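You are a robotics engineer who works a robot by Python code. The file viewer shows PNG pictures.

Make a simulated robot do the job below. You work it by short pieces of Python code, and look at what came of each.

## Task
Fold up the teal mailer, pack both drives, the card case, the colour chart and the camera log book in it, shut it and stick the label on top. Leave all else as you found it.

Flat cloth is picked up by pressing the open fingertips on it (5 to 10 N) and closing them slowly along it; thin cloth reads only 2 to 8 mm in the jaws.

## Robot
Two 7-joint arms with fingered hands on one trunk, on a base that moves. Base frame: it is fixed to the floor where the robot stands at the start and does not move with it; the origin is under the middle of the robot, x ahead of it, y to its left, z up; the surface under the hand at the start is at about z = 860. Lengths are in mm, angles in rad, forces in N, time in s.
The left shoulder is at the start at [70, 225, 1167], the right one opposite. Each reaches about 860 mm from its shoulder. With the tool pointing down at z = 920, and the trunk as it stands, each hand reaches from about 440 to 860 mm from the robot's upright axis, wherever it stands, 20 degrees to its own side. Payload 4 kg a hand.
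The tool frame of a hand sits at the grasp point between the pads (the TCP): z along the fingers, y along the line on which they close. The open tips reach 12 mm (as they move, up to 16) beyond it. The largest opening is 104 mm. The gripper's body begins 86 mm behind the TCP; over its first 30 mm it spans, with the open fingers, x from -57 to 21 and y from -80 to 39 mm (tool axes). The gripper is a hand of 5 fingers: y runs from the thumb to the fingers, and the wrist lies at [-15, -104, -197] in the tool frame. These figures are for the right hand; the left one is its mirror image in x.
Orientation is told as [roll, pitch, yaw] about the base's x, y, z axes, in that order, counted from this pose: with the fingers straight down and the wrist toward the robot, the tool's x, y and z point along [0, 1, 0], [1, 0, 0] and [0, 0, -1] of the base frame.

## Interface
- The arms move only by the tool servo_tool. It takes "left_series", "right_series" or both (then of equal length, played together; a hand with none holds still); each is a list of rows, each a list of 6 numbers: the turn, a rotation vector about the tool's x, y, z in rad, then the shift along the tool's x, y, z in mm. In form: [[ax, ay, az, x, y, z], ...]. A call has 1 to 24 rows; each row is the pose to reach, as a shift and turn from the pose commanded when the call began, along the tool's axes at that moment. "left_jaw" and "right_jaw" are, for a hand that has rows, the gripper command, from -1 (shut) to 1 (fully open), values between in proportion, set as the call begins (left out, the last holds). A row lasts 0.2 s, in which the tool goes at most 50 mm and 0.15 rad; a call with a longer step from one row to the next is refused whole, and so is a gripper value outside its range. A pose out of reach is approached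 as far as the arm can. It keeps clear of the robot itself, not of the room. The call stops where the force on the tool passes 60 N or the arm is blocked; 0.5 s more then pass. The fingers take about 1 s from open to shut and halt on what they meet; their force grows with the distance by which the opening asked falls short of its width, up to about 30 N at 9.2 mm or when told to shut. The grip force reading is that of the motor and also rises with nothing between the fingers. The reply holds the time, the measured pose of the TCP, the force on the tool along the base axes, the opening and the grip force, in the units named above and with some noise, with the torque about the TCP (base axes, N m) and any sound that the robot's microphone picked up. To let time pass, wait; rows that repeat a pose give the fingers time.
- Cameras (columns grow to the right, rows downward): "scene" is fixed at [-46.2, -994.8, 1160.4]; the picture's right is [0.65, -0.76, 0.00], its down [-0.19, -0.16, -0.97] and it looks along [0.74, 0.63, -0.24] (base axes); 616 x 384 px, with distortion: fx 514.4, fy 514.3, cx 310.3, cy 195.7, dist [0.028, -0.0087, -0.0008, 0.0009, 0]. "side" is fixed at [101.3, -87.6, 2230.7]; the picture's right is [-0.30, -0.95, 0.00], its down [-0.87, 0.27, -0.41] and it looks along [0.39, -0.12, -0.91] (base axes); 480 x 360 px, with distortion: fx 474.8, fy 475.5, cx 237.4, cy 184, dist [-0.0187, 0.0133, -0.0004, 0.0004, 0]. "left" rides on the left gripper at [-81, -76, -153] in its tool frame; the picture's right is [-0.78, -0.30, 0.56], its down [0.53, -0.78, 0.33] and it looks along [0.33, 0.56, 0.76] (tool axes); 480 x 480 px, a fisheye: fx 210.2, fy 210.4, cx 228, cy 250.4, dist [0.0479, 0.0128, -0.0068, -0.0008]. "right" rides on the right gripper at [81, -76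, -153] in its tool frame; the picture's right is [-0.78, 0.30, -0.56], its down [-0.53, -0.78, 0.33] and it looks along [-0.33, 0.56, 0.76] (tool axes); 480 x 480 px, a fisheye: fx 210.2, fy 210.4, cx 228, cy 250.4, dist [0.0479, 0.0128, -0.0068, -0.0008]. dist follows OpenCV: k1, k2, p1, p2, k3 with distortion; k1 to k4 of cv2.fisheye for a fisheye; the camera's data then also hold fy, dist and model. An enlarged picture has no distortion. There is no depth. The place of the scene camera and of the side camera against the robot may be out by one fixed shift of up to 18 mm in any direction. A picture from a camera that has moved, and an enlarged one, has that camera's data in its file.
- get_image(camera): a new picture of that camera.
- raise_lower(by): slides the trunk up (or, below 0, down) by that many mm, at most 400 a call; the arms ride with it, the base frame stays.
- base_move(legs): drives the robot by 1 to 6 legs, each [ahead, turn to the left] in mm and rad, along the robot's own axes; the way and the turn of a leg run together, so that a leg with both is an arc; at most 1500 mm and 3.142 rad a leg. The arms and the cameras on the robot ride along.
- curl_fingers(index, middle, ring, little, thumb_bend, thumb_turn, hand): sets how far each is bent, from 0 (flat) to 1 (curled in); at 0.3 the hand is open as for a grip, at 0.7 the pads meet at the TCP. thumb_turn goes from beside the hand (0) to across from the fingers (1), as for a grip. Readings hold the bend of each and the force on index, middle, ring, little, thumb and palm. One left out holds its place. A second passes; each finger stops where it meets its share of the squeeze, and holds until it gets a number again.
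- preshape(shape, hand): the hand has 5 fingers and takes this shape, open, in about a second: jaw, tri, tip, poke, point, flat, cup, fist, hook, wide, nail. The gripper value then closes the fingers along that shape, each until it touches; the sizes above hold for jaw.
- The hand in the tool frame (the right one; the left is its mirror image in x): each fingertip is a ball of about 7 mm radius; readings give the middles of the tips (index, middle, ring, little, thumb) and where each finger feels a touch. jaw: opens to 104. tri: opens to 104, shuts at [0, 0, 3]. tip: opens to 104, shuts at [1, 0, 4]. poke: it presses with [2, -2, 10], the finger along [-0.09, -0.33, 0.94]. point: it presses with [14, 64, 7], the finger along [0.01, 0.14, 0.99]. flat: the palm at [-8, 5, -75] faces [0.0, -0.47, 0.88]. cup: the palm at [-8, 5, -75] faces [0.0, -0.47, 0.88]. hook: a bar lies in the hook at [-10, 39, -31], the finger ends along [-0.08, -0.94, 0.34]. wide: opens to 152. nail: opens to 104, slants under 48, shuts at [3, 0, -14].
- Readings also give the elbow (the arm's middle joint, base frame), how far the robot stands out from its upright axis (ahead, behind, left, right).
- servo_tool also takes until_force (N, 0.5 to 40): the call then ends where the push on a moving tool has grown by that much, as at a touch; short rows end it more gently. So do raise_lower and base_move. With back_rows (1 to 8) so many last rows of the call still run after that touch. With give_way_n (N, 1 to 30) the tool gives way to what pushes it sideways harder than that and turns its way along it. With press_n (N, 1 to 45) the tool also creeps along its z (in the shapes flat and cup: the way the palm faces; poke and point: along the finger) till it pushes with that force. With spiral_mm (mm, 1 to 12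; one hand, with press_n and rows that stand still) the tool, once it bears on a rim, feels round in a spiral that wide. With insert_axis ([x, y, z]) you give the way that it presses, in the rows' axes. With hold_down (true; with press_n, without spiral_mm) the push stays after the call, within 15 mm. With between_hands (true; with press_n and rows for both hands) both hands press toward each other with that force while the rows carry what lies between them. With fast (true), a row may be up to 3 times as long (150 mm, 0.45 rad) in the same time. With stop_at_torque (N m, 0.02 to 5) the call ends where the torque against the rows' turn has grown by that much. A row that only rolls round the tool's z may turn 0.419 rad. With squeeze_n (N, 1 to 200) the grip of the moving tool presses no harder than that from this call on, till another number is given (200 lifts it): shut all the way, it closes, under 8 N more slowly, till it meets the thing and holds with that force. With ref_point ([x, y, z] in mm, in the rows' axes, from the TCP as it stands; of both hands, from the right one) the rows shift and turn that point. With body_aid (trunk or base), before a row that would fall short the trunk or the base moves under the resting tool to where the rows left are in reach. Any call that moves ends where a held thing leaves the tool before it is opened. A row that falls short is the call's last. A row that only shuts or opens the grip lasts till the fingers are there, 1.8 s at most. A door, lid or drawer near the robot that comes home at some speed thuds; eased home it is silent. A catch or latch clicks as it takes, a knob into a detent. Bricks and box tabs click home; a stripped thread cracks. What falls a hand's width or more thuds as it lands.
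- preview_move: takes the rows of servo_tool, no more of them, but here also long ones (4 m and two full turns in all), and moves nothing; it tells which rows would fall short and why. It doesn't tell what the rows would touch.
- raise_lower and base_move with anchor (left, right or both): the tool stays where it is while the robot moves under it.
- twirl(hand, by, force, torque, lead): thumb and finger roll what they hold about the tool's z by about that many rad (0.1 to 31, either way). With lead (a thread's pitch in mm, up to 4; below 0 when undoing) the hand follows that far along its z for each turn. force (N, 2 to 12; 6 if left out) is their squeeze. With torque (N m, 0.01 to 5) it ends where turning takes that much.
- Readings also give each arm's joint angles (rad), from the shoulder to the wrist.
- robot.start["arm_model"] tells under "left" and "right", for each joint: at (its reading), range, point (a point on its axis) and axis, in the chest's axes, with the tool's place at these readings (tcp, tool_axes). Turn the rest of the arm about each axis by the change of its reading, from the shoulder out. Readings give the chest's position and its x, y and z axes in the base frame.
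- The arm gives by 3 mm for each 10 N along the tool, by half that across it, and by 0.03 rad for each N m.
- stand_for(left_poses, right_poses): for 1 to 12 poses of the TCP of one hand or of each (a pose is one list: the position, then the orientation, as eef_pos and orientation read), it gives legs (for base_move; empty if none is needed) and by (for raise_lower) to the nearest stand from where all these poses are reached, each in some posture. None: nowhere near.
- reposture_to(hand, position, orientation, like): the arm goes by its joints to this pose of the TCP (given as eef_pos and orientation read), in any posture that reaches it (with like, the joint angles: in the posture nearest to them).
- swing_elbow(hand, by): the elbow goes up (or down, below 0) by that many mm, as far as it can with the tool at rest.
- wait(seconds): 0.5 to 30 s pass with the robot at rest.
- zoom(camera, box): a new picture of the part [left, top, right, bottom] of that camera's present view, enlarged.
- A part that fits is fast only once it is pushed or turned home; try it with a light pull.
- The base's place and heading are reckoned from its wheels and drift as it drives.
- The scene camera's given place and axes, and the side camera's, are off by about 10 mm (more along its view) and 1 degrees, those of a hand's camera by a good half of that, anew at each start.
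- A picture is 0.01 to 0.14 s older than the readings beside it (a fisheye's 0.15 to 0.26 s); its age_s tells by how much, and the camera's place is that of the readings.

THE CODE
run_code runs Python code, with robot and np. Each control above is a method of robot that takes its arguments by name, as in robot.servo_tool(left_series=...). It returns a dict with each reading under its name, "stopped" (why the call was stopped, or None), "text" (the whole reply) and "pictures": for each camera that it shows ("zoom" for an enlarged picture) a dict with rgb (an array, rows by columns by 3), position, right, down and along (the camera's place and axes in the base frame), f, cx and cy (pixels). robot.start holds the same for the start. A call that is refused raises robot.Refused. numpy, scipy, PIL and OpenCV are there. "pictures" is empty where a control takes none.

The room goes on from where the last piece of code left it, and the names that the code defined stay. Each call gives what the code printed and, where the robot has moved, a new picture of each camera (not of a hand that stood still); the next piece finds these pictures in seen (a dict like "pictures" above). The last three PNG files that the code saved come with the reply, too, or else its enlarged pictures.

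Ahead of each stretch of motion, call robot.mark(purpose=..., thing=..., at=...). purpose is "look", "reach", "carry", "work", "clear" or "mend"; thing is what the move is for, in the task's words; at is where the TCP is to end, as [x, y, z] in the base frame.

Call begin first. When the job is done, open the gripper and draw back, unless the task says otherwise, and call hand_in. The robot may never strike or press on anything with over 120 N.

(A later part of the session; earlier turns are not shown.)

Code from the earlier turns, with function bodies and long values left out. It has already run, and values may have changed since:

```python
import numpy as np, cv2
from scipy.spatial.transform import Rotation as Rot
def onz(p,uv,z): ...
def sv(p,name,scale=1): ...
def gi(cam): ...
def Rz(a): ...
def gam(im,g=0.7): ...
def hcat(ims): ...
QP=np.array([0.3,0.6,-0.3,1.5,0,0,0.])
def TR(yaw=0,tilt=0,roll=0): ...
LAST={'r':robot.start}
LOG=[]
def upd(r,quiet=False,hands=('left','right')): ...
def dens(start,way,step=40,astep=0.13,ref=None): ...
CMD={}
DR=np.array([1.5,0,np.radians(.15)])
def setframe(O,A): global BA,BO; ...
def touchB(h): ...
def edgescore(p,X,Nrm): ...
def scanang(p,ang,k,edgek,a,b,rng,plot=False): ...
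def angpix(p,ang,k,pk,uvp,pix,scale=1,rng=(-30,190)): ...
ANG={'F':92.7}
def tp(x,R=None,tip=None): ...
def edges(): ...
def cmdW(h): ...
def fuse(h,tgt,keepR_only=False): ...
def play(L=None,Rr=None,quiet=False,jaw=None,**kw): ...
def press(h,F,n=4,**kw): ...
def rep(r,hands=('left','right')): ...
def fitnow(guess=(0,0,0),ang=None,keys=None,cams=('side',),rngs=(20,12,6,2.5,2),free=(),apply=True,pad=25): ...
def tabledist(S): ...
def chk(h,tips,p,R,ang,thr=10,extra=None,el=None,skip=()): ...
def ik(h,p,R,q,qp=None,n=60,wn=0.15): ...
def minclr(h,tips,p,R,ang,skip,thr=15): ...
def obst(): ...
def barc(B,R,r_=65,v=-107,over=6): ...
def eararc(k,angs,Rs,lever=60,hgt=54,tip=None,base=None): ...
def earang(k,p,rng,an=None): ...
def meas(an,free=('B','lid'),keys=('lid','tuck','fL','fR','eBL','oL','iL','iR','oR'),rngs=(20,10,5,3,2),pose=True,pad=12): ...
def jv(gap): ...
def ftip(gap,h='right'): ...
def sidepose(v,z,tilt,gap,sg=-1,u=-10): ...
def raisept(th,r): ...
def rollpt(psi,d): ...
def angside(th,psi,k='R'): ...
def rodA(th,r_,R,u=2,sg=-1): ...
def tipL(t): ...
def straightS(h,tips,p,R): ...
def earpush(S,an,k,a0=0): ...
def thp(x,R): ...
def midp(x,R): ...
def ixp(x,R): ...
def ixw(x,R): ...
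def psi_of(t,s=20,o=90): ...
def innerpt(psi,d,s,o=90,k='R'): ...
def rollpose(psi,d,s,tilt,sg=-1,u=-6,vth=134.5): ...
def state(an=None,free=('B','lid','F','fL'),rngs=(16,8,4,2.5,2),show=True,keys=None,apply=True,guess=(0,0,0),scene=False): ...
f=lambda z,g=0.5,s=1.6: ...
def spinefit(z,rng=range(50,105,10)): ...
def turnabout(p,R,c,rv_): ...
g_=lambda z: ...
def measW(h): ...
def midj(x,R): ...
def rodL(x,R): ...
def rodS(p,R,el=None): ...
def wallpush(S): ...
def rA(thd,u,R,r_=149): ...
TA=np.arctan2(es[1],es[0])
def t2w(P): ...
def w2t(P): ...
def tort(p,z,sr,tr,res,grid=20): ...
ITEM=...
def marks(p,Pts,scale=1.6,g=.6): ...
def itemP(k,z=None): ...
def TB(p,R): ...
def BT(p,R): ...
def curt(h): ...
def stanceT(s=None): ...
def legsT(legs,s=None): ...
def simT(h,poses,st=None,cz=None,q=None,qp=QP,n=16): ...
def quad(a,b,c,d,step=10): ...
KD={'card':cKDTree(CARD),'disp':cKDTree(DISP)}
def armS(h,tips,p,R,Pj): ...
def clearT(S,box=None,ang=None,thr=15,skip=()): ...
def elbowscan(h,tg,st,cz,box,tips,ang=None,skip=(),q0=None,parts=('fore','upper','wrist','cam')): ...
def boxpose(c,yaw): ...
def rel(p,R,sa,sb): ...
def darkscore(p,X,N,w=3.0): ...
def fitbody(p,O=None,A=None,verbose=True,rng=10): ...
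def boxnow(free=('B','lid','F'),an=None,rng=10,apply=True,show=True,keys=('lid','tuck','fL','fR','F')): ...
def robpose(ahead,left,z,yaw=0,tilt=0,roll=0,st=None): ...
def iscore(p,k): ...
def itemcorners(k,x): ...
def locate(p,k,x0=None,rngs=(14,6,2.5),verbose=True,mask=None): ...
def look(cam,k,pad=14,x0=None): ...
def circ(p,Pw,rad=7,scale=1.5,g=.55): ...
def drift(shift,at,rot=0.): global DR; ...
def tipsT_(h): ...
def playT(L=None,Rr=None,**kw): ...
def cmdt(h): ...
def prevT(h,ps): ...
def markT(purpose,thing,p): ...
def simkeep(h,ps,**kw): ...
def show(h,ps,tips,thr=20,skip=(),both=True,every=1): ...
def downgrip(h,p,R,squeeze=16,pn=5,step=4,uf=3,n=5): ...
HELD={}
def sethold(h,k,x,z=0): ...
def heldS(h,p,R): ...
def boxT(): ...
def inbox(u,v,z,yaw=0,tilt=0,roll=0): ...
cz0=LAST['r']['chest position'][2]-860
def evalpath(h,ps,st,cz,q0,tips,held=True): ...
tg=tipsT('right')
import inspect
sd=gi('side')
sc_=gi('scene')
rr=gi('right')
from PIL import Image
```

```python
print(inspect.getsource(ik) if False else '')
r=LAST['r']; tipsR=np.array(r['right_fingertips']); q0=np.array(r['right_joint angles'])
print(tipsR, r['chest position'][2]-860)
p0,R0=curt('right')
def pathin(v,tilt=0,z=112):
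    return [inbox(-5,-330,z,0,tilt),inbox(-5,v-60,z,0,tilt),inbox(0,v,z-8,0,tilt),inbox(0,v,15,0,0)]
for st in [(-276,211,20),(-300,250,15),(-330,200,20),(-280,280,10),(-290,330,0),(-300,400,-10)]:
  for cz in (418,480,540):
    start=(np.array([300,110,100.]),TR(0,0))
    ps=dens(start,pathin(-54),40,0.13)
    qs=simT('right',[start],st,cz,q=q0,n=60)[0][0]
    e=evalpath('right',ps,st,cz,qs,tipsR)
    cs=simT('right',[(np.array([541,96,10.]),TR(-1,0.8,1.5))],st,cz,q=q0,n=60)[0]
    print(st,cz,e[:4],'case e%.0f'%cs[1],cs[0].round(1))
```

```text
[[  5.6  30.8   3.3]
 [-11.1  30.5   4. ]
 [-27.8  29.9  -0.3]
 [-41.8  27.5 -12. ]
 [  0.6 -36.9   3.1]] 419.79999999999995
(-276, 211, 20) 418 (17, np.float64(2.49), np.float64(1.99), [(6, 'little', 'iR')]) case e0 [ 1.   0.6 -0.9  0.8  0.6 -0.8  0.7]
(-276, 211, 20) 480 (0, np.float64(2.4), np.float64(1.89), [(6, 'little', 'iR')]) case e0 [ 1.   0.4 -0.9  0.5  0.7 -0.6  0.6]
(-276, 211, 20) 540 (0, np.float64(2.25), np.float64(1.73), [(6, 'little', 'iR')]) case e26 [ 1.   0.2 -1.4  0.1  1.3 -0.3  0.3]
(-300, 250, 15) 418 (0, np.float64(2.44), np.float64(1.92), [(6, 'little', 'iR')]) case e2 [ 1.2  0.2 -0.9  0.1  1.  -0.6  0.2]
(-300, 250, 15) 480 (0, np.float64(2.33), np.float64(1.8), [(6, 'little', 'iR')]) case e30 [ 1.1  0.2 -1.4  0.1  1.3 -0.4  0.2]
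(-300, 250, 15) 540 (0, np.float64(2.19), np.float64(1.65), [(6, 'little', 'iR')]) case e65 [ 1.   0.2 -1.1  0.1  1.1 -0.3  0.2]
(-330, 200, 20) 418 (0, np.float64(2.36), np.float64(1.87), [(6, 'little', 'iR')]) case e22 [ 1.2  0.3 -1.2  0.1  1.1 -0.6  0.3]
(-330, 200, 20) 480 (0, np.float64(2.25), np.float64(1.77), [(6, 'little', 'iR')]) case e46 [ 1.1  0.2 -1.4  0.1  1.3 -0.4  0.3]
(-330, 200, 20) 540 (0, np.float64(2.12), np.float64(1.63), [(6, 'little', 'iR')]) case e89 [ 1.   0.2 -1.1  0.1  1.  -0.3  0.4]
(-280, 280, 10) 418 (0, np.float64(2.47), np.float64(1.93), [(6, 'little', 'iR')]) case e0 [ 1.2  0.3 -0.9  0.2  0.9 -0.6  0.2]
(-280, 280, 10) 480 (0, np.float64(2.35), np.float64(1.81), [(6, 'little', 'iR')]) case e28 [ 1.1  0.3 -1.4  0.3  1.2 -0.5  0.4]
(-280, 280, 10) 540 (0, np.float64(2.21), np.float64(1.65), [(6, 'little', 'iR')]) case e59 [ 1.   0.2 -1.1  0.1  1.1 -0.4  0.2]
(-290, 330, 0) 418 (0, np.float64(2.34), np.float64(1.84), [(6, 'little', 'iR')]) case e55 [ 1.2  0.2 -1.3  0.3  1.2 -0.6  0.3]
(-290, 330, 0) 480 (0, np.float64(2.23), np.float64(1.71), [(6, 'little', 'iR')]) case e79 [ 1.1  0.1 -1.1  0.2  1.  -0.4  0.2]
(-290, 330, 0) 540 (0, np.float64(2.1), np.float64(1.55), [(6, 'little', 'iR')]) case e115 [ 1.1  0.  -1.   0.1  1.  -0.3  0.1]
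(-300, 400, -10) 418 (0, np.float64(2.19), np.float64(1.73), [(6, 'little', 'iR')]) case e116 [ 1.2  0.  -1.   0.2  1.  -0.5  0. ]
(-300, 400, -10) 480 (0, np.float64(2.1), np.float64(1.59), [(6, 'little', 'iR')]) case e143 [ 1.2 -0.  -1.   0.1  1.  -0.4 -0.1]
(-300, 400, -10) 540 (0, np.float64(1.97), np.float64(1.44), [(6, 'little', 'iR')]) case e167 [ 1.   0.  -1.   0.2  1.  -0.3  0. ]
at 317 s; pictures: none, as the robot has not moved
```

```python
sa=stanceT(); legs=[(-110,-30)]; sb=legsT(legs); print(np.round(sb,1))
pe,Re=rel(np.array([290,130,52.]),TR(5,0),sb,sa); print(pe.round(), np.degrees(np.arctan2(Re[1,1],Re[0,1])))
way=[(np.array([556.5,566,27.]),TR(-2,0.8,1.5)),(np.array([553,505,42.]),TR(0,1,1)),(np.array([510,440,50.]),TR(15,0,0)),(pe,Re)]
ps=dens((p0,R0),way,30,0.1)
sm=simkeep('right',ps); sm1=simT('right',ps)
for (p,R),(q,e,Pj),(q1,e1,Pj1) in zip(ps,sm,sm1):
    print(p.round(),'e%.0f'%e,q.round(1),clearT({**armS('right',tipsR,p,R,Pj),**heldS('right',p,R)},thr=40,skip=('base','wallB'))[:3],'|',clearT({**armS('right',tipsR,p,R,Pj1)},thr=40,skip=('base','wallB'))[:1])
```

```text
[-275.7  211.2   19.6]
[344. 485.  52.] 33.20901293019629
[556. 566.  27.] e0 [ 1.   0.5 -1.   0.9  0.4 -1.2  1.4] [(11, 'fore', 'card'), (13, 'wrist', 'card'), (34, 'upper', 'fR')] | [(11, 'fore', 'card')]
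[555. 546.  32.] e0 [ 0.9  0.6 -1.   1.1  0.4 -1.3  1.4] [(18, 'fore', 'card'), (18, 'wrist', 'card')] | [(18, 'fore', 'card')]
[554. 525.  37.] e0 [ 0.9  0.7 -1.   1.2  0.4 -1.3  1.4] [(29, 'fore', 'card'), (29, 'wrist', 'card')] | [(29, 'fore', 'card')]
[553. 505.  42.] e0 [ 0.9  0.7 -1.   1.2  0.4 -1.3  1.4] [] | []
[539. 483.  45.] e0 [ 0.8  0.8 -0.9  1.4  0.5 -1.3  1.4] [(34, 'cam', 'card')] | [(34, 'cam', 'card')]
[524. 462.  47.] e0 [ 0.8  0.9 -0.9  1.5  0.5 -1.2  1.3] [(25, 'cam', 'card')] | [(25, 'cam', 'card')]
[510. 440.  50.] e0 [ 0.7  1.  -0.9  1.6  0.5 -1.2  1.3] [(39, 'cam', 'card')] | [(39, 'cam', 'card')]
[482. 448.  50.] e0 [ 0.7  1.  -0.9  1.7  0.5 -1.2  1.3] [(34, 'cam', 'card')] | [(34, 'cam', 'card')]
[455. 455.  51.] e0 [ 0.7  1.  -1.   1.8  0.5 -1.2  1.3] [] | []
[427. 463.  51.] e0 [ 0.7  1.  -1.   1.9  0.5 -1.2  1.3] [(39, 'item', 'card')] | []
[400. 470.  51.] e0 [ 0.7  1.  -1.   1.9  0.5 -1.2  1.3] [(38, 'item', 'card')] | []
[372. 478.  52.] e0 [ 0.7  1.  -1.   2.   0.4 -1.3  1.3] [(15, 'cam', 'lid'), (19, 'fore', 'lid'), (19, 'fore', 'tuck')] | [(15, 'cam', 'lid')]
[344. 485.  52.] e0 [ 0.6  1.  -1.   2.   0.4 -1.3  1.3] [(-14, 'cam', 'lid'), (-4, 'fore', 'tuck'), (-4, 'wrist', 'tuck')] | [(-14, 'cam', 'lid')]
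at 317 s; pictures: none, as the robot has not moved
```

```python
print('scene cam',w2t(np.array([-46.2,-994.8,1160.4])).round())
way=[(np.array([556.5,566,27.]),TR(-2,0.8,1.5)),(np.array([552,505,42.]),TR(0,1,1)),(np.array([515,440,50.]),TR(8,0,0)),(np.array([460,410,52.]),TR(22,0,0))]
ps=dens((p0,R0),way,30,0.1)
sm=simkeep('right',ps)
for (p,R),(q,e,Pj) in zip(ps,sm):
    print(p.round(),'e%.0f'%e,q.round(1),Pj[3].round(),clearT({**armS('right',tipsR,p,R,Pj),**heldS('right',p,R)},thr=50,skip=('base','wallB'))[:3])
pL,RL=robpose(400,420,200,0,10)
tipsL=np.array(r['left_fingertips'])
psL=dens(curt('left'),[(pL,RL)],30,0.1); smL=simkeep('left',psL); print(pL.round(),smL[-1][0].round(1),smL[-1][1],smL[-1][2][3].round())
for f_ in np.linspace(0,1,6):
    s_=legsT([(-110*f_,-30*f_)]); out=[]
    for h,(p,R),Pj,tp in (('right',ps[-1],sm[-1][2],tipsR),('left',(pL,RL),smL[-1][2],tipsL)):
        up=np.array([0,0,60.]); p2,R2=rel(p+up,R,sa,s_); Pj2=np.array([rel(x+up,R,sa,s_)[0] for x in Pj])
        out.append((p2.round(),Pj2[3].round(),clearT(armS(h,tp,p2,R2,Pj2),thr=70,skip=('base','wallB'))[:2]))
    print(out)
```

```text
scene cam [-111. -435.  300.]
[556. 566.  27.] e0 [ 1.   0.5 -1.   0.9  0.4 -1.2  1.4] [307. 273. 264.] [(11, 'fore', 'card'), (13, 'wrist', 'card'), (34, 'upper', 'fR')]
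[555. 546.  32.] e0 [ 0.9  0.6 -1.   1.1  0.4 -1.3  1.4] [313. 247. 263.] [(18, 'fore', 'card'), (18, 'wrist', 'card'), (49, 'upper', 'fR')]
[554. 525.  37.] e0 [ 0.9  0.7 -1.   1.2  0.4 -1.3  1.4] [318. 222. 263.] [(29, 'fore', 'card'), (29, 'wrist', 'card')]
[552. 505.  42.] e0 [ 0.9  0.7 -1.   1.2  0.4 -1.3  1.4] [322. 199. 265.] [(44, 'fore', 'card'), (44, 'wrist', 'card')]
[540. 483.  45.] e0 [ 0.8  0.8 -0.9  1.4  0.4 -1.3  1.4] [324. 168. 268.] [(38, 'cam', 'card')]
[527. 462.  47.] e0 [ 0.8  0.9 -0.9  1.5  0.5 -1.3  1.4] [324. 140. 274.] [(28, 'cam', 'card')]
[515. 440.  50.] e0 [ 0.7  1.  -0.9  1.6  0.5 -1.3  1.4] [323. 112. 283.] [(33, 'cam', 'card')]
[497. 430.  51.] e0 [ 0.7  1.1 -0.9  1.7  0.5 -1.2  1.4] [321.  91. 291.] [(42, 'cam', 'card')]
[478. 420.  51.] e0 [ 0.6  1.1 -0.9  1.8  0.5 -1.2  1.3] [319.  72. 301.] []
[460. 410.  52.] e0 [ 0.6  1.2 -0.9  1.9  0.5 -1.1  1.3] [316.  54. 312.] []
[-247.  850.  200.] [ 0.8  2.  -1.2  2.3  0.8 -0.5  1. ] 0.001920115669407401 [-597.  620.  502.]
[(array([460., 410., 112.]), array([316.,  54., 372.]), []), (array([-247.,  850.,  260.]), array([-597.,  620.,  562.]), [])]
[(array([456., 326., 112.]), array([275., -13., 372.]), []), (array([-201.,  837.,  260.]), array([-573.,  645.,  562.]), [])]
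[(array([443., 242., 112.]), array([228., -76., 372.]), []), (array([-157.,  819.,  260.]), array([-547.,  667.,  562.]), [])]
[(array([421., 161., 112.]), array([ 174., -133.,  372.]), []), (array([-115.,  797.,  260.]), array([-519.,  687.,  562.]), [])]
[(array([391.,  82., 112.]), array([ 114., -185.,  372.]), []), (array([-76., 771., 260.]), array([-489.,  703.,  562.]), [])]
[(array([352.,   7., 112.]), array([  50., -230.,  372.]), []), (array([-40., 741., 260.]), array([-458.,  717.,  562.]), [])]
at 317 s; pictures: none, as the robot has not moved
```

```python
CMD.clear()
markT('carry','camera log book',inbox(0,-51,15)[0])
ps=dens((p0,R0),[(np.array([557,567.5,19.]),TR(-2,0.8,1.5))]+way,30,0.1)
n=len(ps); Lp=dens(curt('left'),[(pL,RL)],np.linalg.norm(pL-curt('left')[0])/n*1.01,0.1); Lp=(Lp+[Lp[-1]]*n)[:n]
r=playT(Lp,ps); print(curt('right')[0].round(1), r['right_finger forces'], r['right_mean force'] if 'right_mean force' in r else r['right_wrist_force'])
```

```text
t=319.2 stopped=None
  L [-332.8  394.8  198.4] F [0.4 0.1 0.1] gap 47.8 ff [0.1, 0.0, 0.0, 0.0, 0.1, 0.0] q [ 0.79  1.97 -1.16  2.36  0.81 -0.5   0.99]
  R [ 331.6 -109.9   60. ] F [0.4 0.5 0.1] gap 49.9 ff [9.2, 5.1, 1.3, 0.0, 15.2, 0.0] q [ 0.6   1.21 -0.91  1.86  0.6  -1.14  1.25]
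[463.5 408.7  59.7] [9.2, 5.1, 1.3, 0.0, 15.2, 0.0] [0.5, 0.4, 0.1]
at 319 s; pictures: scene, right, left, side
```

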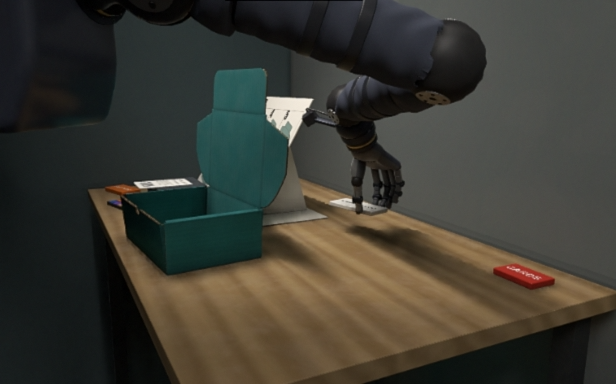

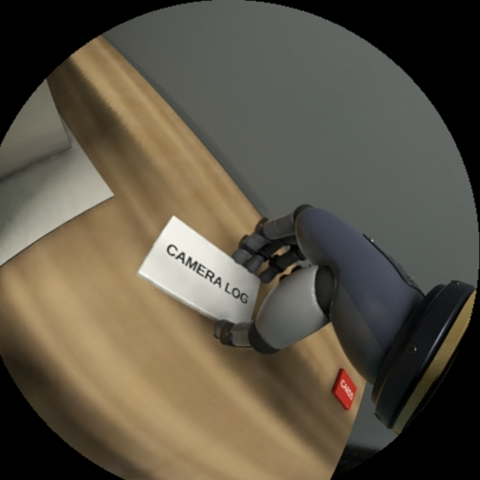

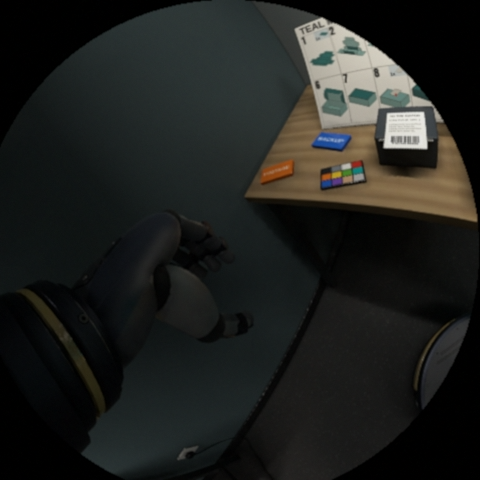

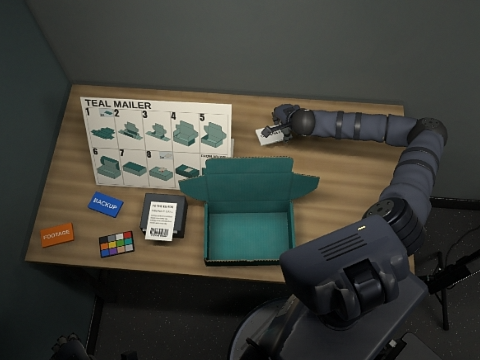

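```python
r=robot.raise_lower(by=55); upd(r,quiet=True); CMD.clear()
r=robot.base_move(legs=[[-110,float(np.radians(-30))]]); upd(r,quiet=True); CMD.clear(); print(r['stopped'],np.round(stanceT(),1),curt('right')[0].round(1),r['chest position'])
pc=look('right','case'); x=locate(pc,'case')
sv(marks(pc,t2w(itemcorners('case',x))),'a.png')
```

```text
None [-270.3  217.3   20.4] [356.1   9.9 110.9] [54.5, -330.4, 1325.7]
case right [537.6 103.2  -0.9] d [-3.9  7.2  0.3] n 48 med 0.27
at 323 s; pictures: scene, right, left, side, a.png
```

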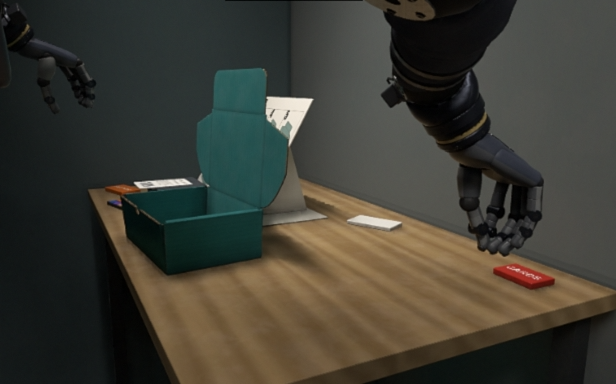

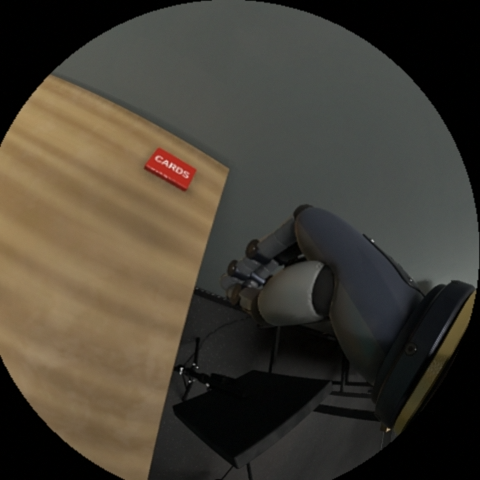

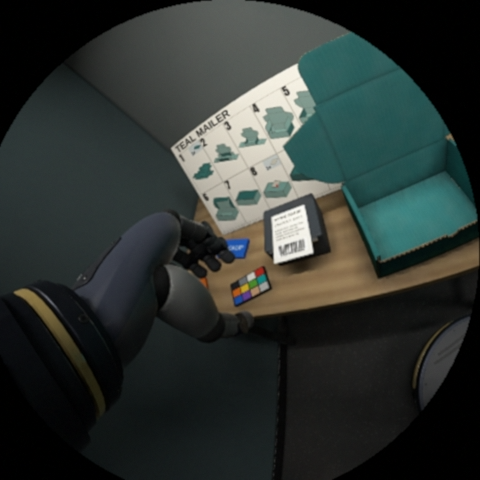

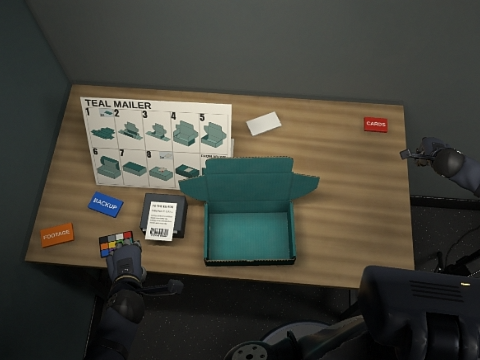

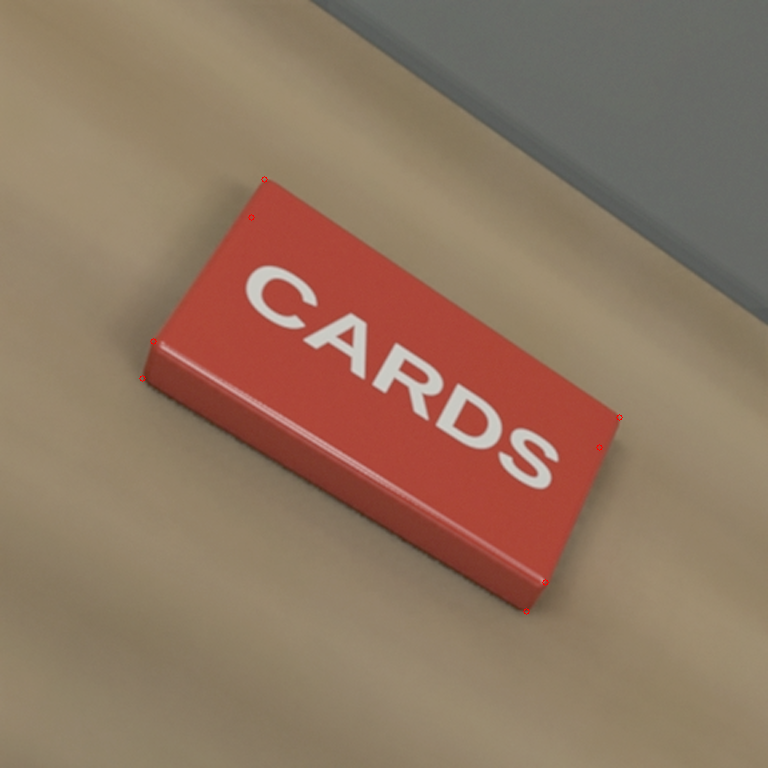

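```python
print(type(LOG),len(LOG))
for L_ in LOG[-3:]:
    t=L_['text'] if isinstance(L_,dict) and 'text' in L_ else str(L_)
    print('\n'.join(l for l in t.split('\n') if not l.startswith('left') )[:1600]); print('-----')
HELD.pop('right',None)
sd=gi('side'); c=w2t(onz(sd,(264,123),867)); print(c)
```

```text
<class 'list'> 115
time_s: 319.2
right_eef_pos: [805.9, -433.1, 919.7]
right_orientation: [0.0, 0.013, -0.008]
right_wrist_force: [0.5, 0.4, 0.1]
right_wrist_torque: [-0.02, 0.0, 0.04]
right_finger_gap: 49.9
right_finger_force: 16.0
right_shape: jaw
right_bend: [0.51, 0.51, 0.55, 0.56, 0.51, 1.0]
right_finger forces: [9.2, 5.1, 1.3, 0.0, 15.2, 0.0]
right_fingertips: [[5.6, 30.8, 3.3], [-11.0, 32.0, 4.0], [-28.5, 28.1, -1.3], [-41.8, 27.5, -12.0], [-0.7, -35.0, 2.9]]
right_touch: [[5.5, 26.4, 4.0], [-10.3, 26.6, 4.9], [-26.3, 27.4, 5.7], -, [-1.1, -30.1, 3.5]]
right_joint angles: [0.602, 1.206, -0.913, 1.862, 0.599, -1.141, 1.248]
right_elbow: [539.3, -701.4, 1179.8]
right joints allow a turn about the tool's z of: [2.094, -3.491]
trunk travel left (down, up): [-775.0, 165.0]
robot x, y, heading: [153.4, -311.8, 0.476]
stands out: [574.0, 270.0, 605.0, 603.0]
chest position: [157.2, -306.0, 1279.7]
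chest axes: [[0.8873, 0.4613, 0.0002], [-0.4613, 0.8873, 0.0001], [-0.0002, -0.0002, 1.0]]
-----
time_s: 320.6
right_eef_pos: [807.5, -433.4, 969.6]
right_orientation: [-0.001, 0.02, -0.009]
right_wrist_force: [-0.1, 0.8, 0.3]
right_wrist_torque: [-0.03, 0.01, -0.02]
right_finger_gap: 20.3
right_finger_force: 0.1
right_shape: jaw
right_bend: [0.63, 0.6, 0.61, 0.63, 0.62, 1.0]
right_finger forces: [0.0, 0.0, 0.0, 0.0, 0.1, 0.1]
right_fingertips: [[5.9, 17.3, 4.0], [-11.1, 19.4, 3.9], [-27.6, 18.4, 0.3], [-43.2, 19.2, -12.0], [0.2, -16.4, 3.0]]
right_joint angles: [0.632, 1.22, -0.937, 1.869, 0.616, -1.143, 1.251]
right_elbow: [541.4, -706.0, 1230.6]
trunk travel left (down, up): [-820.0, 120.0]
robot x, y, heading: [153.4, -311.8, 0.476]
stands out: [567.0, 270.0, 604.0, 604.0]
chest position: [159.4, -305.5, 1324.3]
chest axes: [[0.8873, 0.4612, -0.0005], [-0.4612, 0.8873, 0.0001], [0.0005, 0.0002, 1.0]]
stopped: the held thing left the tool; the commanded pose is now the measured one
-----
time_s: 323.2
right_eef_pos: [555.1, -761.2, 970.9]
right_orientation: [-0.001, 0.019, -0.527]
right_wrist_force: [0.5, -0.7, -0.1]
right_wrist_torque: [0.0, 0.0, 0.03]
right_finger_gap: 0.2
right_finger_force: 15.9
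right_shape: jaw
right_bend: [0.7, 0.71, 0.71, 0.71, 0.73, 1.0]
right_finger forces: [0.0, 0.0, 0.0, 0.0, 0.1, 0.1]
right_fingertips: [[8.2, 4.0, 4.3], [-11.1, 2.0, 2.6], [-27.9, 4.3, -0.4], [-43.2, 6.2, -11.7], [0.3, -2.0, 1.5]]
right_joint angles: [0.632, 1.218, -0.937, 1.868, 0.614, -1.141, 1.251]
right_elbow: [189.3, -863.5, 1228.5]
trunk travel left (down, up): [-821.0, 119.0]
robot x, y, heading: [54.4, -331.3, -0.033]
stands out: [561.0, 270.0, 605.0, 603.0]
chest position: [54.5, -330.4, 1325.7]
chest axes: [[0.9993, -0.0374, -0.0003], [0.0374, 0.9993, -0.0001], [0.0003, 0.0, 1.0]]
-----
[528.6 443.1   7. ]
at 323 s; pictures: none, as the robot has not moved
```

```python
pl=look('left','chart'); xl=locate(pl,'chart')
print(ITEM['log'])
ITEM['log']['c']=np.array([528.6,443.1]); ITEM['log']['psi']=20.
ps_=look('side','log'); x1=locate(ps_,'log'); 
pc_=look('scene','log'); x2=locate(pc_,'log',x0=x1)
pcs=look('side','case'); x3=locate(pcs,'case')
sv(hcat([marks(ps_,t2w(itemcorners('log',x1)),1.2),marks(pc_,t2w(itemcorners('log',x2)),1.2),marks(pl,t2w(itemcorners('chart',xl)),1.2)]),'a.png')
print(DR)
```

```text
chart left [ 65.9 875.1  17.2] d [-5.3  0.4  0.2] n 48 med 0.22
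{'c': (558.4, 594.9), 'psi': -2, 'L': 104.7, 'W': 56.7, 'H': 7.6}
log side [528.6 443.1  26.8] d [0.  0.  6.8] n 20 med 0.58
log scene [520.6 469.3  26.9] d [-8.  26.2  6.9] n 48 med 0.34
case side [541.9  97.2  -1.1] d [0.4 1.2 0.1] n 48 med 0.43
[ 9.1 -5.3 -0. ]
at 323 s; pictures: a.png
```

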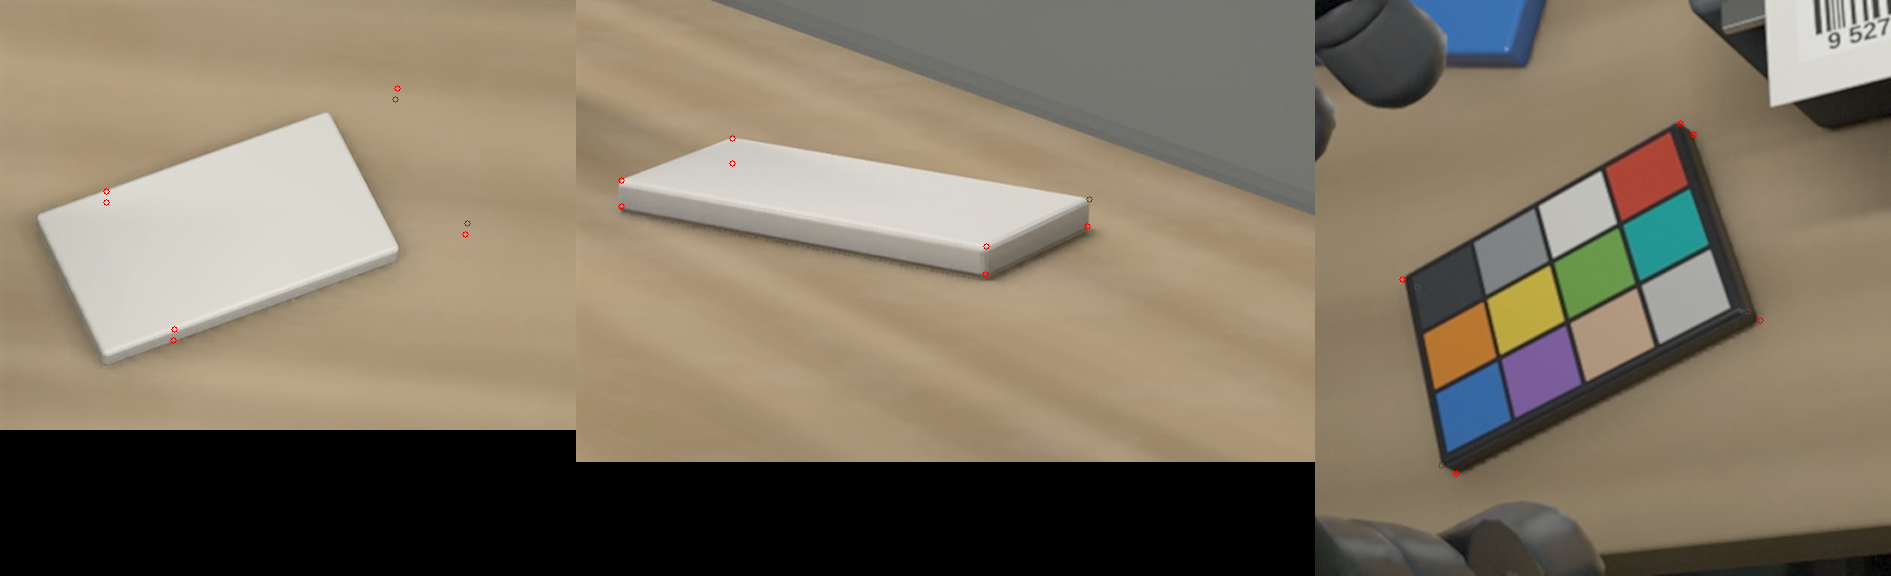

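```python
ITEM['log']['c']=np.array([520.6,469.3]); ITEM['log']['psi']=26.9
x1=locate(look('side','log'),'log'); ITEM['log']['c']=(x1[:2]+ITEM['log']['c'])/2
drift((-4,6.5),(541.5,96),0.5)
x=locate(look('right','case'),'case'); print(boxT(),stanceT())
markT('reach','card case',[x[0],x[1],10])
r=robot.preshape(shape='tri',hand='right'); upd(r,quiet=True); print(r['right_fingertips'],r['right_finger_gap'],r['right_bend'])
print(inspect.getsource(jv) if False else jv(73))
tipsR=np.array(r['right_fingertips']); q0=np.array(r['right_joint angles'])
tg=(np.array([x[0],x[1],27.]),TR(x[2],0.8,1.5))
ps=dens(curt('right'),[(np.array([x[0]-25,x[1]-10,60.]),TR(x[2],0.8,1.5)),tg],40,0.1)
print(prevT('right',ps+[(np.array([x[0],x[1],9.]),tg[1])]))
```

```text
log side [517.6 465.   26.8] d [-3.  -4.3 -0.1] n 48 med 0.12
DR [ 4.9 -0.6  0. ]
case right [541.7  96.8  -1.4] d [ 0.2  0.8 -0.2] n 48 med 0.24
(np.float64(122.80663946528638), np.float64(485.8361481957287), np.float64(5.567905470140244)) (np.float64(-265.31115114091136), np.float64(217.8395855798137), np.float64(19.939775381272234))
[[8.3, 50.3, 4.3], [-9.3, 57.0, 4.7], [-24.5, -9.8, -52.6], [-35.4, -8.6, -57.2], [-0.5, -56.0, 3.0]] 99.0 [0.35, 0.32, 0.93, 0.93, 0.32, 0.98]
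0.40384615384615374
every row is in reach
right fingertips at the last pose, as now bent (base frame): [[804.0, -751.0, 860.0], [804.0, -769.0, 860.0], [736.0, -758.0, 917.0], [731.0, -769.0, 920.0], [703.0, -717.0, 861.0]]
at 324 s; pictures: scene, right, side, 732_zoom.png, 734_zoom.png
```

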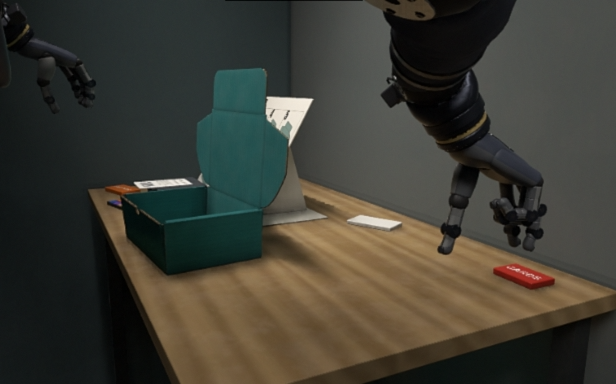

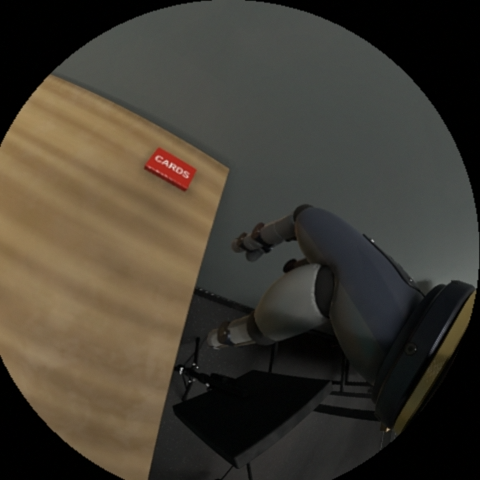

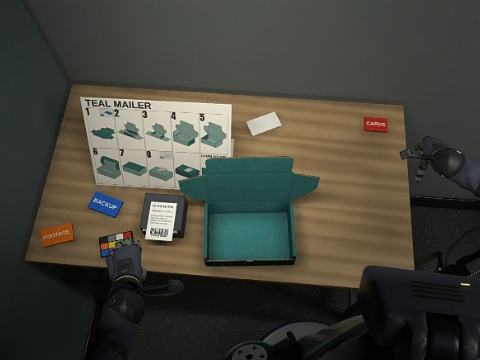

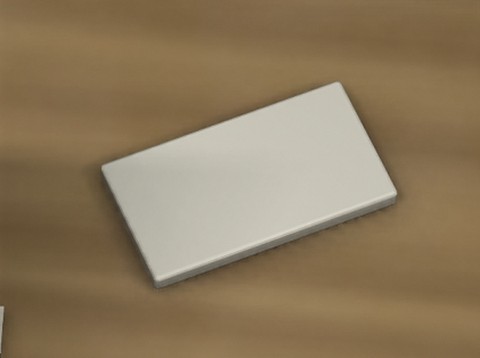

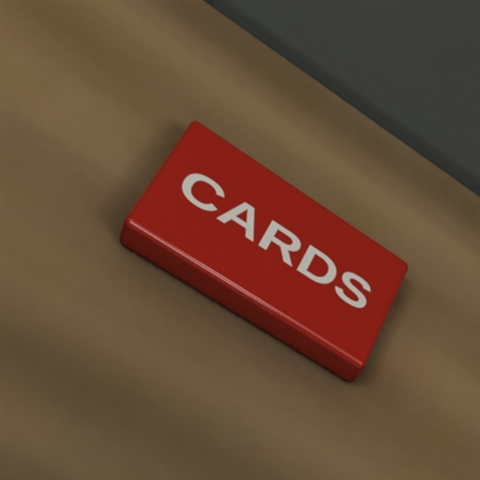

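```python
CMD.clear()
r=playT(None,ps,jaw={'right':jv(73)}); print(curt('right')[0].round(1),r['right_fingertips'],tipsT_('right').round(1).tolist())
pc=look('right','case'); x=locate(pc,'case'); sv(marks(pc,t2w(itemcorners('case',x))),'a.png')
```

```text
t=326.2 stopped=None
  L [-132.9  269.9  249.4] F [1.3 0.4 0.2] gap 47.8 ff [0.1, 0.0, 0.0, 0.0, 0.0, 0.0] q [ 0.79  1.98 -1.15  2.36  0.84 -0.5   0.97]
  R [ 374.  -424.    23.3] F [-0.2 -0.3 -0.2] gap 75.8 ff [0.0, 0.0, 0.0, 0.1, 0.0, 0.1] q [ 0.94  0.54 -1.    0.75  0.65 -0.75  0.71]
[536.1 100.1  23. ] [[8.9, 44.1, 4.0], [-9.1, 44.1, 3.9], [-25.5, -8.0, -55.2], [-37.8, -8.2, -61.9], [-0.5, -43.7, 3.3]] [[580.8, 106.7, 20.5], [579.7, 88.7, 19.5], [525.4, 72.1, 76.5], [524.3, 59.5, 82.4], [492.6, 102.3, 18.8]]
case right [541.9  95.   -1.6] d [ 0.4 -1.  -0.4] n 47 med 0.20
at 326 s; pictures: scene, right, side, a.png
```

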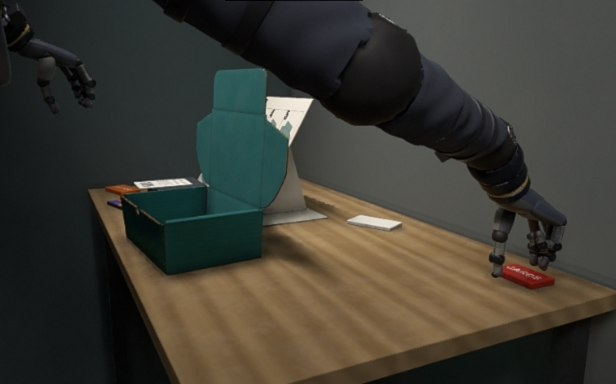

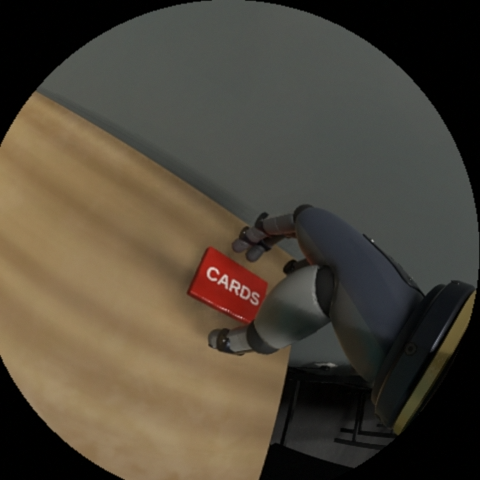

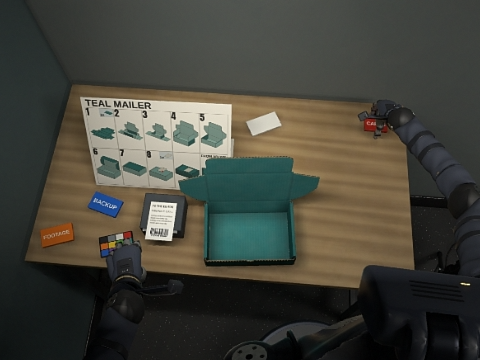

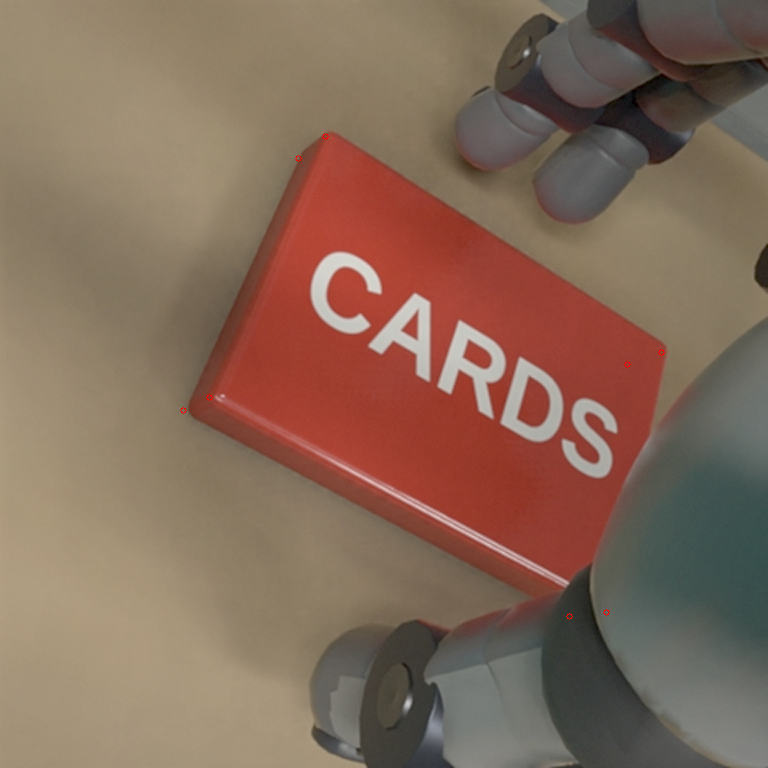

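```python
def levelR(h,psi):
    T=np.array(LAST['r'][h+'_fingertips']); f=(T[0]+T[1])/2; d=f-T[4]
    return TR(psi,np.degrees(np.arctan2(d[2],d[1])),0)
Rg=levelR('right',x[2]); T=np.array(LAST['r']['right_fingertips']); print((T@Rg.T).round(1)[[0,1,4]])
r=downgrip('right',[x[0],x[1]+0.5,7],Rg,squeeze=10,pn=4)
pc=look('right','case'); x=locate(pc,'case'); sv(marks(pc,t2w(itemcorners('case',x))),'a.png'); print(r['right_touch'],r['right_fingertips'])
```

```text
[[ 44.6   6.4  -3. ]
 [ 43.6 -11.6  -3.4]
 [-43.6   2.2  -4.1]]
down: stopped in row 5 (right hand): the force on the tool changed by as muc [540.9  98.   12.7] [0.1, 0.1, 0.0, 0.0, 1.0, 0.0] [10.   8.7 69.5 75.3  8.7]
t=330.3 stopped=None
  R [ 379.4 -426.1   11.6] F [-0.6 -0.1  3.9] gap 43.9 ff [4.6, 5.1, 0.0, 0.0, 12.7, 0.1] q [ 0.96  0.49 -1.    0.64  0.67 -0.72  0.65]
[541.7  98.6  11.3] [[569.7, 104.9, 8.3], [569.0, 88.8, 7.1], [532.4, 71.6, 73.2], [530.6, 60.3, 77.6], [508.7, 101.2, 7.4]] [[565.2, 105.2, 7.8], [563.4, 87.9, 6.8], None, None, [511.9, 101.9, 5.1]]
case right [538.7  96.6  -1.9] d [-2.8  0.6 -0.7] n 39 med 0.15
[[7.7, 23.1, 4.1], [-9.6, 22.2, 4.4], None, None, [1.4, -30.0, 5.9]] [[7.7, 27.6, 3.6], [-8.4, 27.7, 4.2], [-24.8, -7.1, -63.1], [-36.0, -8.2, -68.0], [0.6, -33.1, 3.5]]
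at 330 s; pictures: scene, right, side, a.png
```

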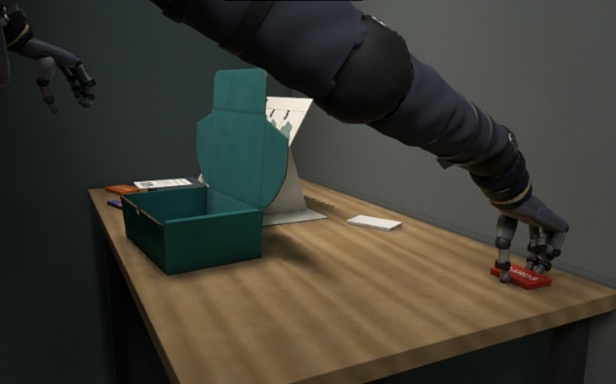

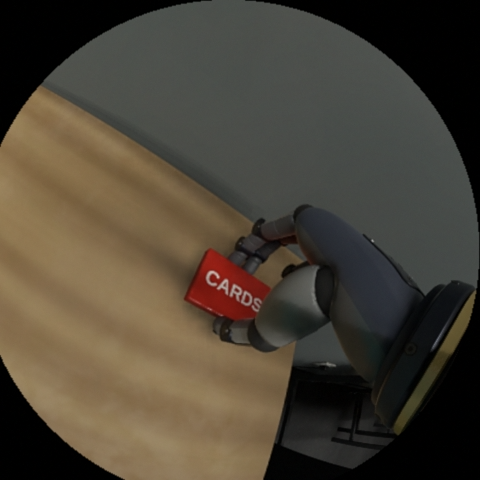

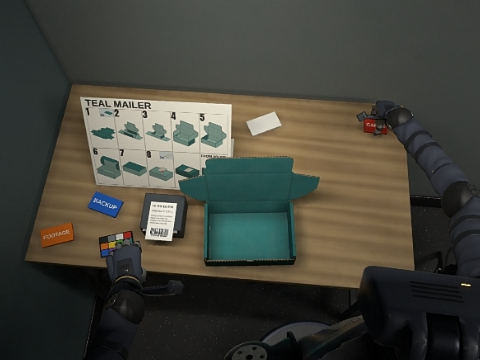

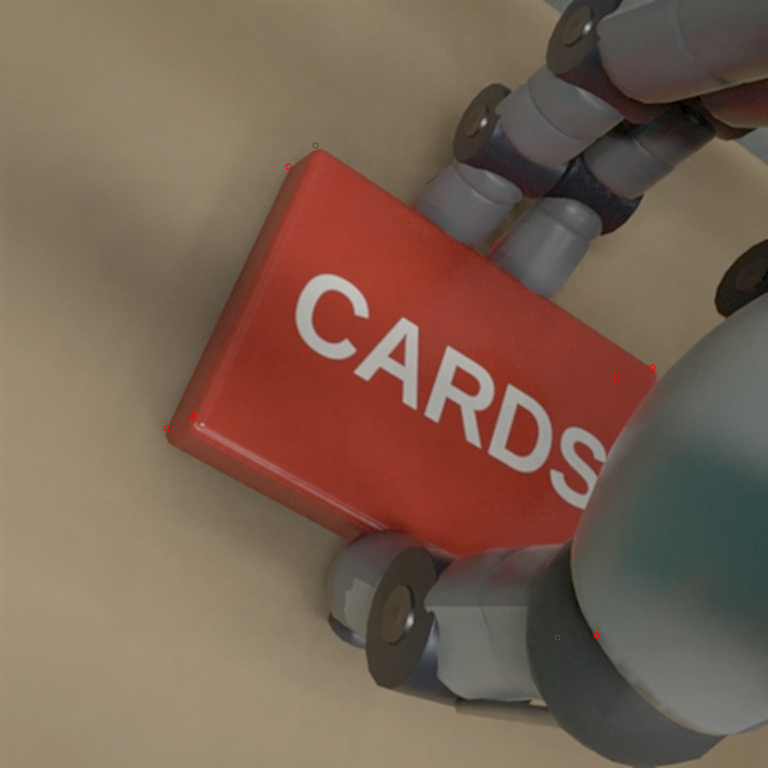

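```python
sethold('right','case',x); tipsR=np.array(r['right_fingertips']); q0=np.array(r['right_joint angles'])
lg=ITEM['log']; tgL=(np.array([*lg['c'],10.]),TR(lg['psi']))
def ori(R):
    Rw=Rz(TA+DR[2])@R; R0_=np.array([[0,1,0],[1,0,0],[0,0,-1.]]); return Rot.from_matrix(Rw@R0_.T).as_euler('xyz')
def pose6(p,R): return [*map(float,t2w(p)),*map(float,ori(R))]
print(np.round(pose6(*curt('right')),3), r['right_eef_pos'], r['right_orientation'])
for v in (-45,48):
    s=robot.stand_for(right_poses=[pose6(*tgL),pose6(*inbox(0,v,14)),pose6(*inbox(0,v,108)),pose6(*inbox(-5,-200,108))])
    print(v,{k:s[k] for k in s if k in('legs','by')}, s['text'][:300])
    if s.get('legs'): print(np.round(legsT([(a,np.degrees(b)) for a,b in s['legs']]),0))
```

```text
[ 759.2 -742.1  871.3    0.    -0.    -0.4] [759.2, -742.1, 871.3] [0.012, -0.002, -0.406]
-45 {'legs': [[0.0, 0.244], [309.2, 0.0], [0.0, -0.244]], 'by': 100.0} legs: [[0.0, 0.244], [309.2, 0.0], [0.0, -0.244]]
by: 100.0
[ -9. 390.  20.]
48 {'legs': [[0.0, 0.244], [309.2, 0.0], [0.0, -0.244]], 'by': 100.0} legs: [[0.0, 0.244], [309.2, 0.0], [0.0, -0.244]]
by: 100.0
[ -9. 390.  20.]
at 330 s; pictures: scene, side
```

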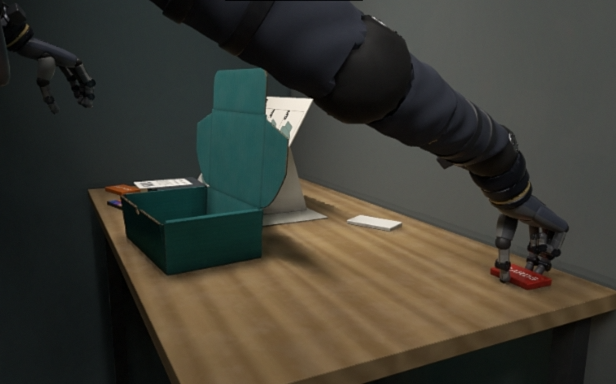

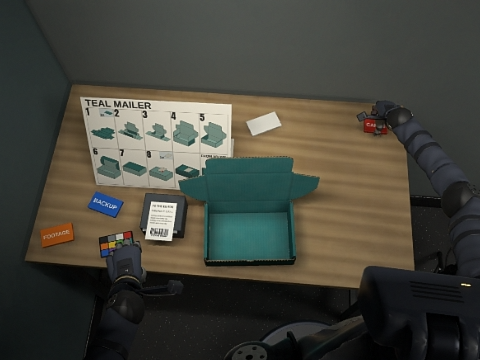

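```python
res=[]
qs0=np.array([.9,.6,-1,1.,.5,-1.,1.])
for hd in (25,35,45,55):
  for x_ in (-190,-215,-240):
    for y_ in (230,270,310,350):
      if np.hypot(x_-40,y_-45)<318: continue
      for cz in (420,466,520):
        st=(x_,y_,hd); q,e,Pj=simT('right',[tgL],st,cz,q=qs0,n=50)[0]
        if e>1 or q[3]<0.35: continue
        out=[]
        for v in (-45,48):
            ps=[(np.array([400,230,100.]),TR(15)),(np.array([230,170,108.]),TR(10)),inbox(-5,-290,108),inbox(-5,-200,108),inbox(-5,-120,108),inbox(0,v,106),inbox(0,v,14)]
            sm=simT('right',ps,st,cz,q=q,n=40); out.append((round(max(s[1] for s in sm)),round(max(s[0][3] for s in sm),2),round(max(abs(s[0][5]) for s in sm),2)))
        res.append((out[0][0],st,cz,round(q[3],2),out))
res.sort(key=lambda x:x[0])
for x_ in res[:16]: print(x_)
```

```text
(9, (-240, 350, 35), 520, np.float64(0.74), [(9, np.float64(2.49), np.float64(1.9)), (9, np.float64(2.49), np.float64(1.94))])
(13, (-215, 350, 25), 520, np.float64(0.59), [(13, np.float64(2.49), np.float64(1.87)), (13, np.float64(2.49), np.float64(1.89))])
(16, (-240, 310, 35), 520, np.float64(0.58), [(16, np.float64(2.49), np.float64(1.92)), (16, np.float64(2.49), np.float64(1.93))])
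(22, (-240, 230, 45), 520, np.float64(0.55), [(22, np.float64(2.49), np.float64(1.98)), (22, np.float64(2.49), np.float64(1.97))])
(27, (-215, 270, 35), 520, np.float64(0.61), [(27, np.float64(2.49), np.float64(1.94)), (27, np.float64(2.49), np.float64(1.94))])
(29, (-190, 310, 25), 520, np.float64(0.64), [(29, np.float64(2.49), np.float64(1.88)), (29, np.float64(2.49), np.float64(1.88))])
(30, (-240, 310, 45), 520, np.float64(0.89), [(30, np.float64(2.49), np.float64(1.97)), (30, np.float64(2.49), np.float64(1.99))])
(31, (-215, 350, 35), 520, np.float64(0.92), [(31, np.float64(2.49), np.float64(1.93)), (31, np.float64(2.49), np.float64(1.95))])
(35, (-240, 270, 45), 520, np.float64(0.75), [(35, np.float64(2.49), np.float64(1.98)), (35, np.float64(2.49), np.float64(1.97))])
(36, (-190, 350, 25), 520, np.float64(0.81), [(36, np.float64(2.49), np.float64(1.87)), (36, np.float64(2.49), np.float64(1.88))])
(38, (-215, 310, 35), 520, np.float64(0.79), [(38, np.float64(2.49), np.float64(1.93)), (38, np.float64(2.49), np.float64(1.94))])
(40, (-240, 350, 45), 520, np.float64(0.98), [(40, np.float64(2.49), np.float64(1.93)), (40, np.float64(2.49), np.float64(1.99))])
(42, (-190, 270, 35), 520, np.float64(0.81), [(42, np.float64(2.49), np.float64(1.93)), (42, np.float64(2.49), np.float64(1.93))])
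(42, (-240, 270, 55), 520, np.float64(0.98), [(42, np.float64(2.49), np.float64(1.99)), (42, np.float64(2.49), np.float64(1.99))])
(45, (-240, 230, 55), 520, np.float64(0.85), [(45, np.float64(2.49), np.float64(1.99)), (45, np.float64(2.49), np.float64(1.99))])
(46, (-190, 350, 35), 520, np.float64(1.06), [(46, np.float64(2.49), np.float64(1.92)), (46, np.float64(2.49), np.float64(1.93))])
at 330 s; pictures: none, as the robot has not moved
```

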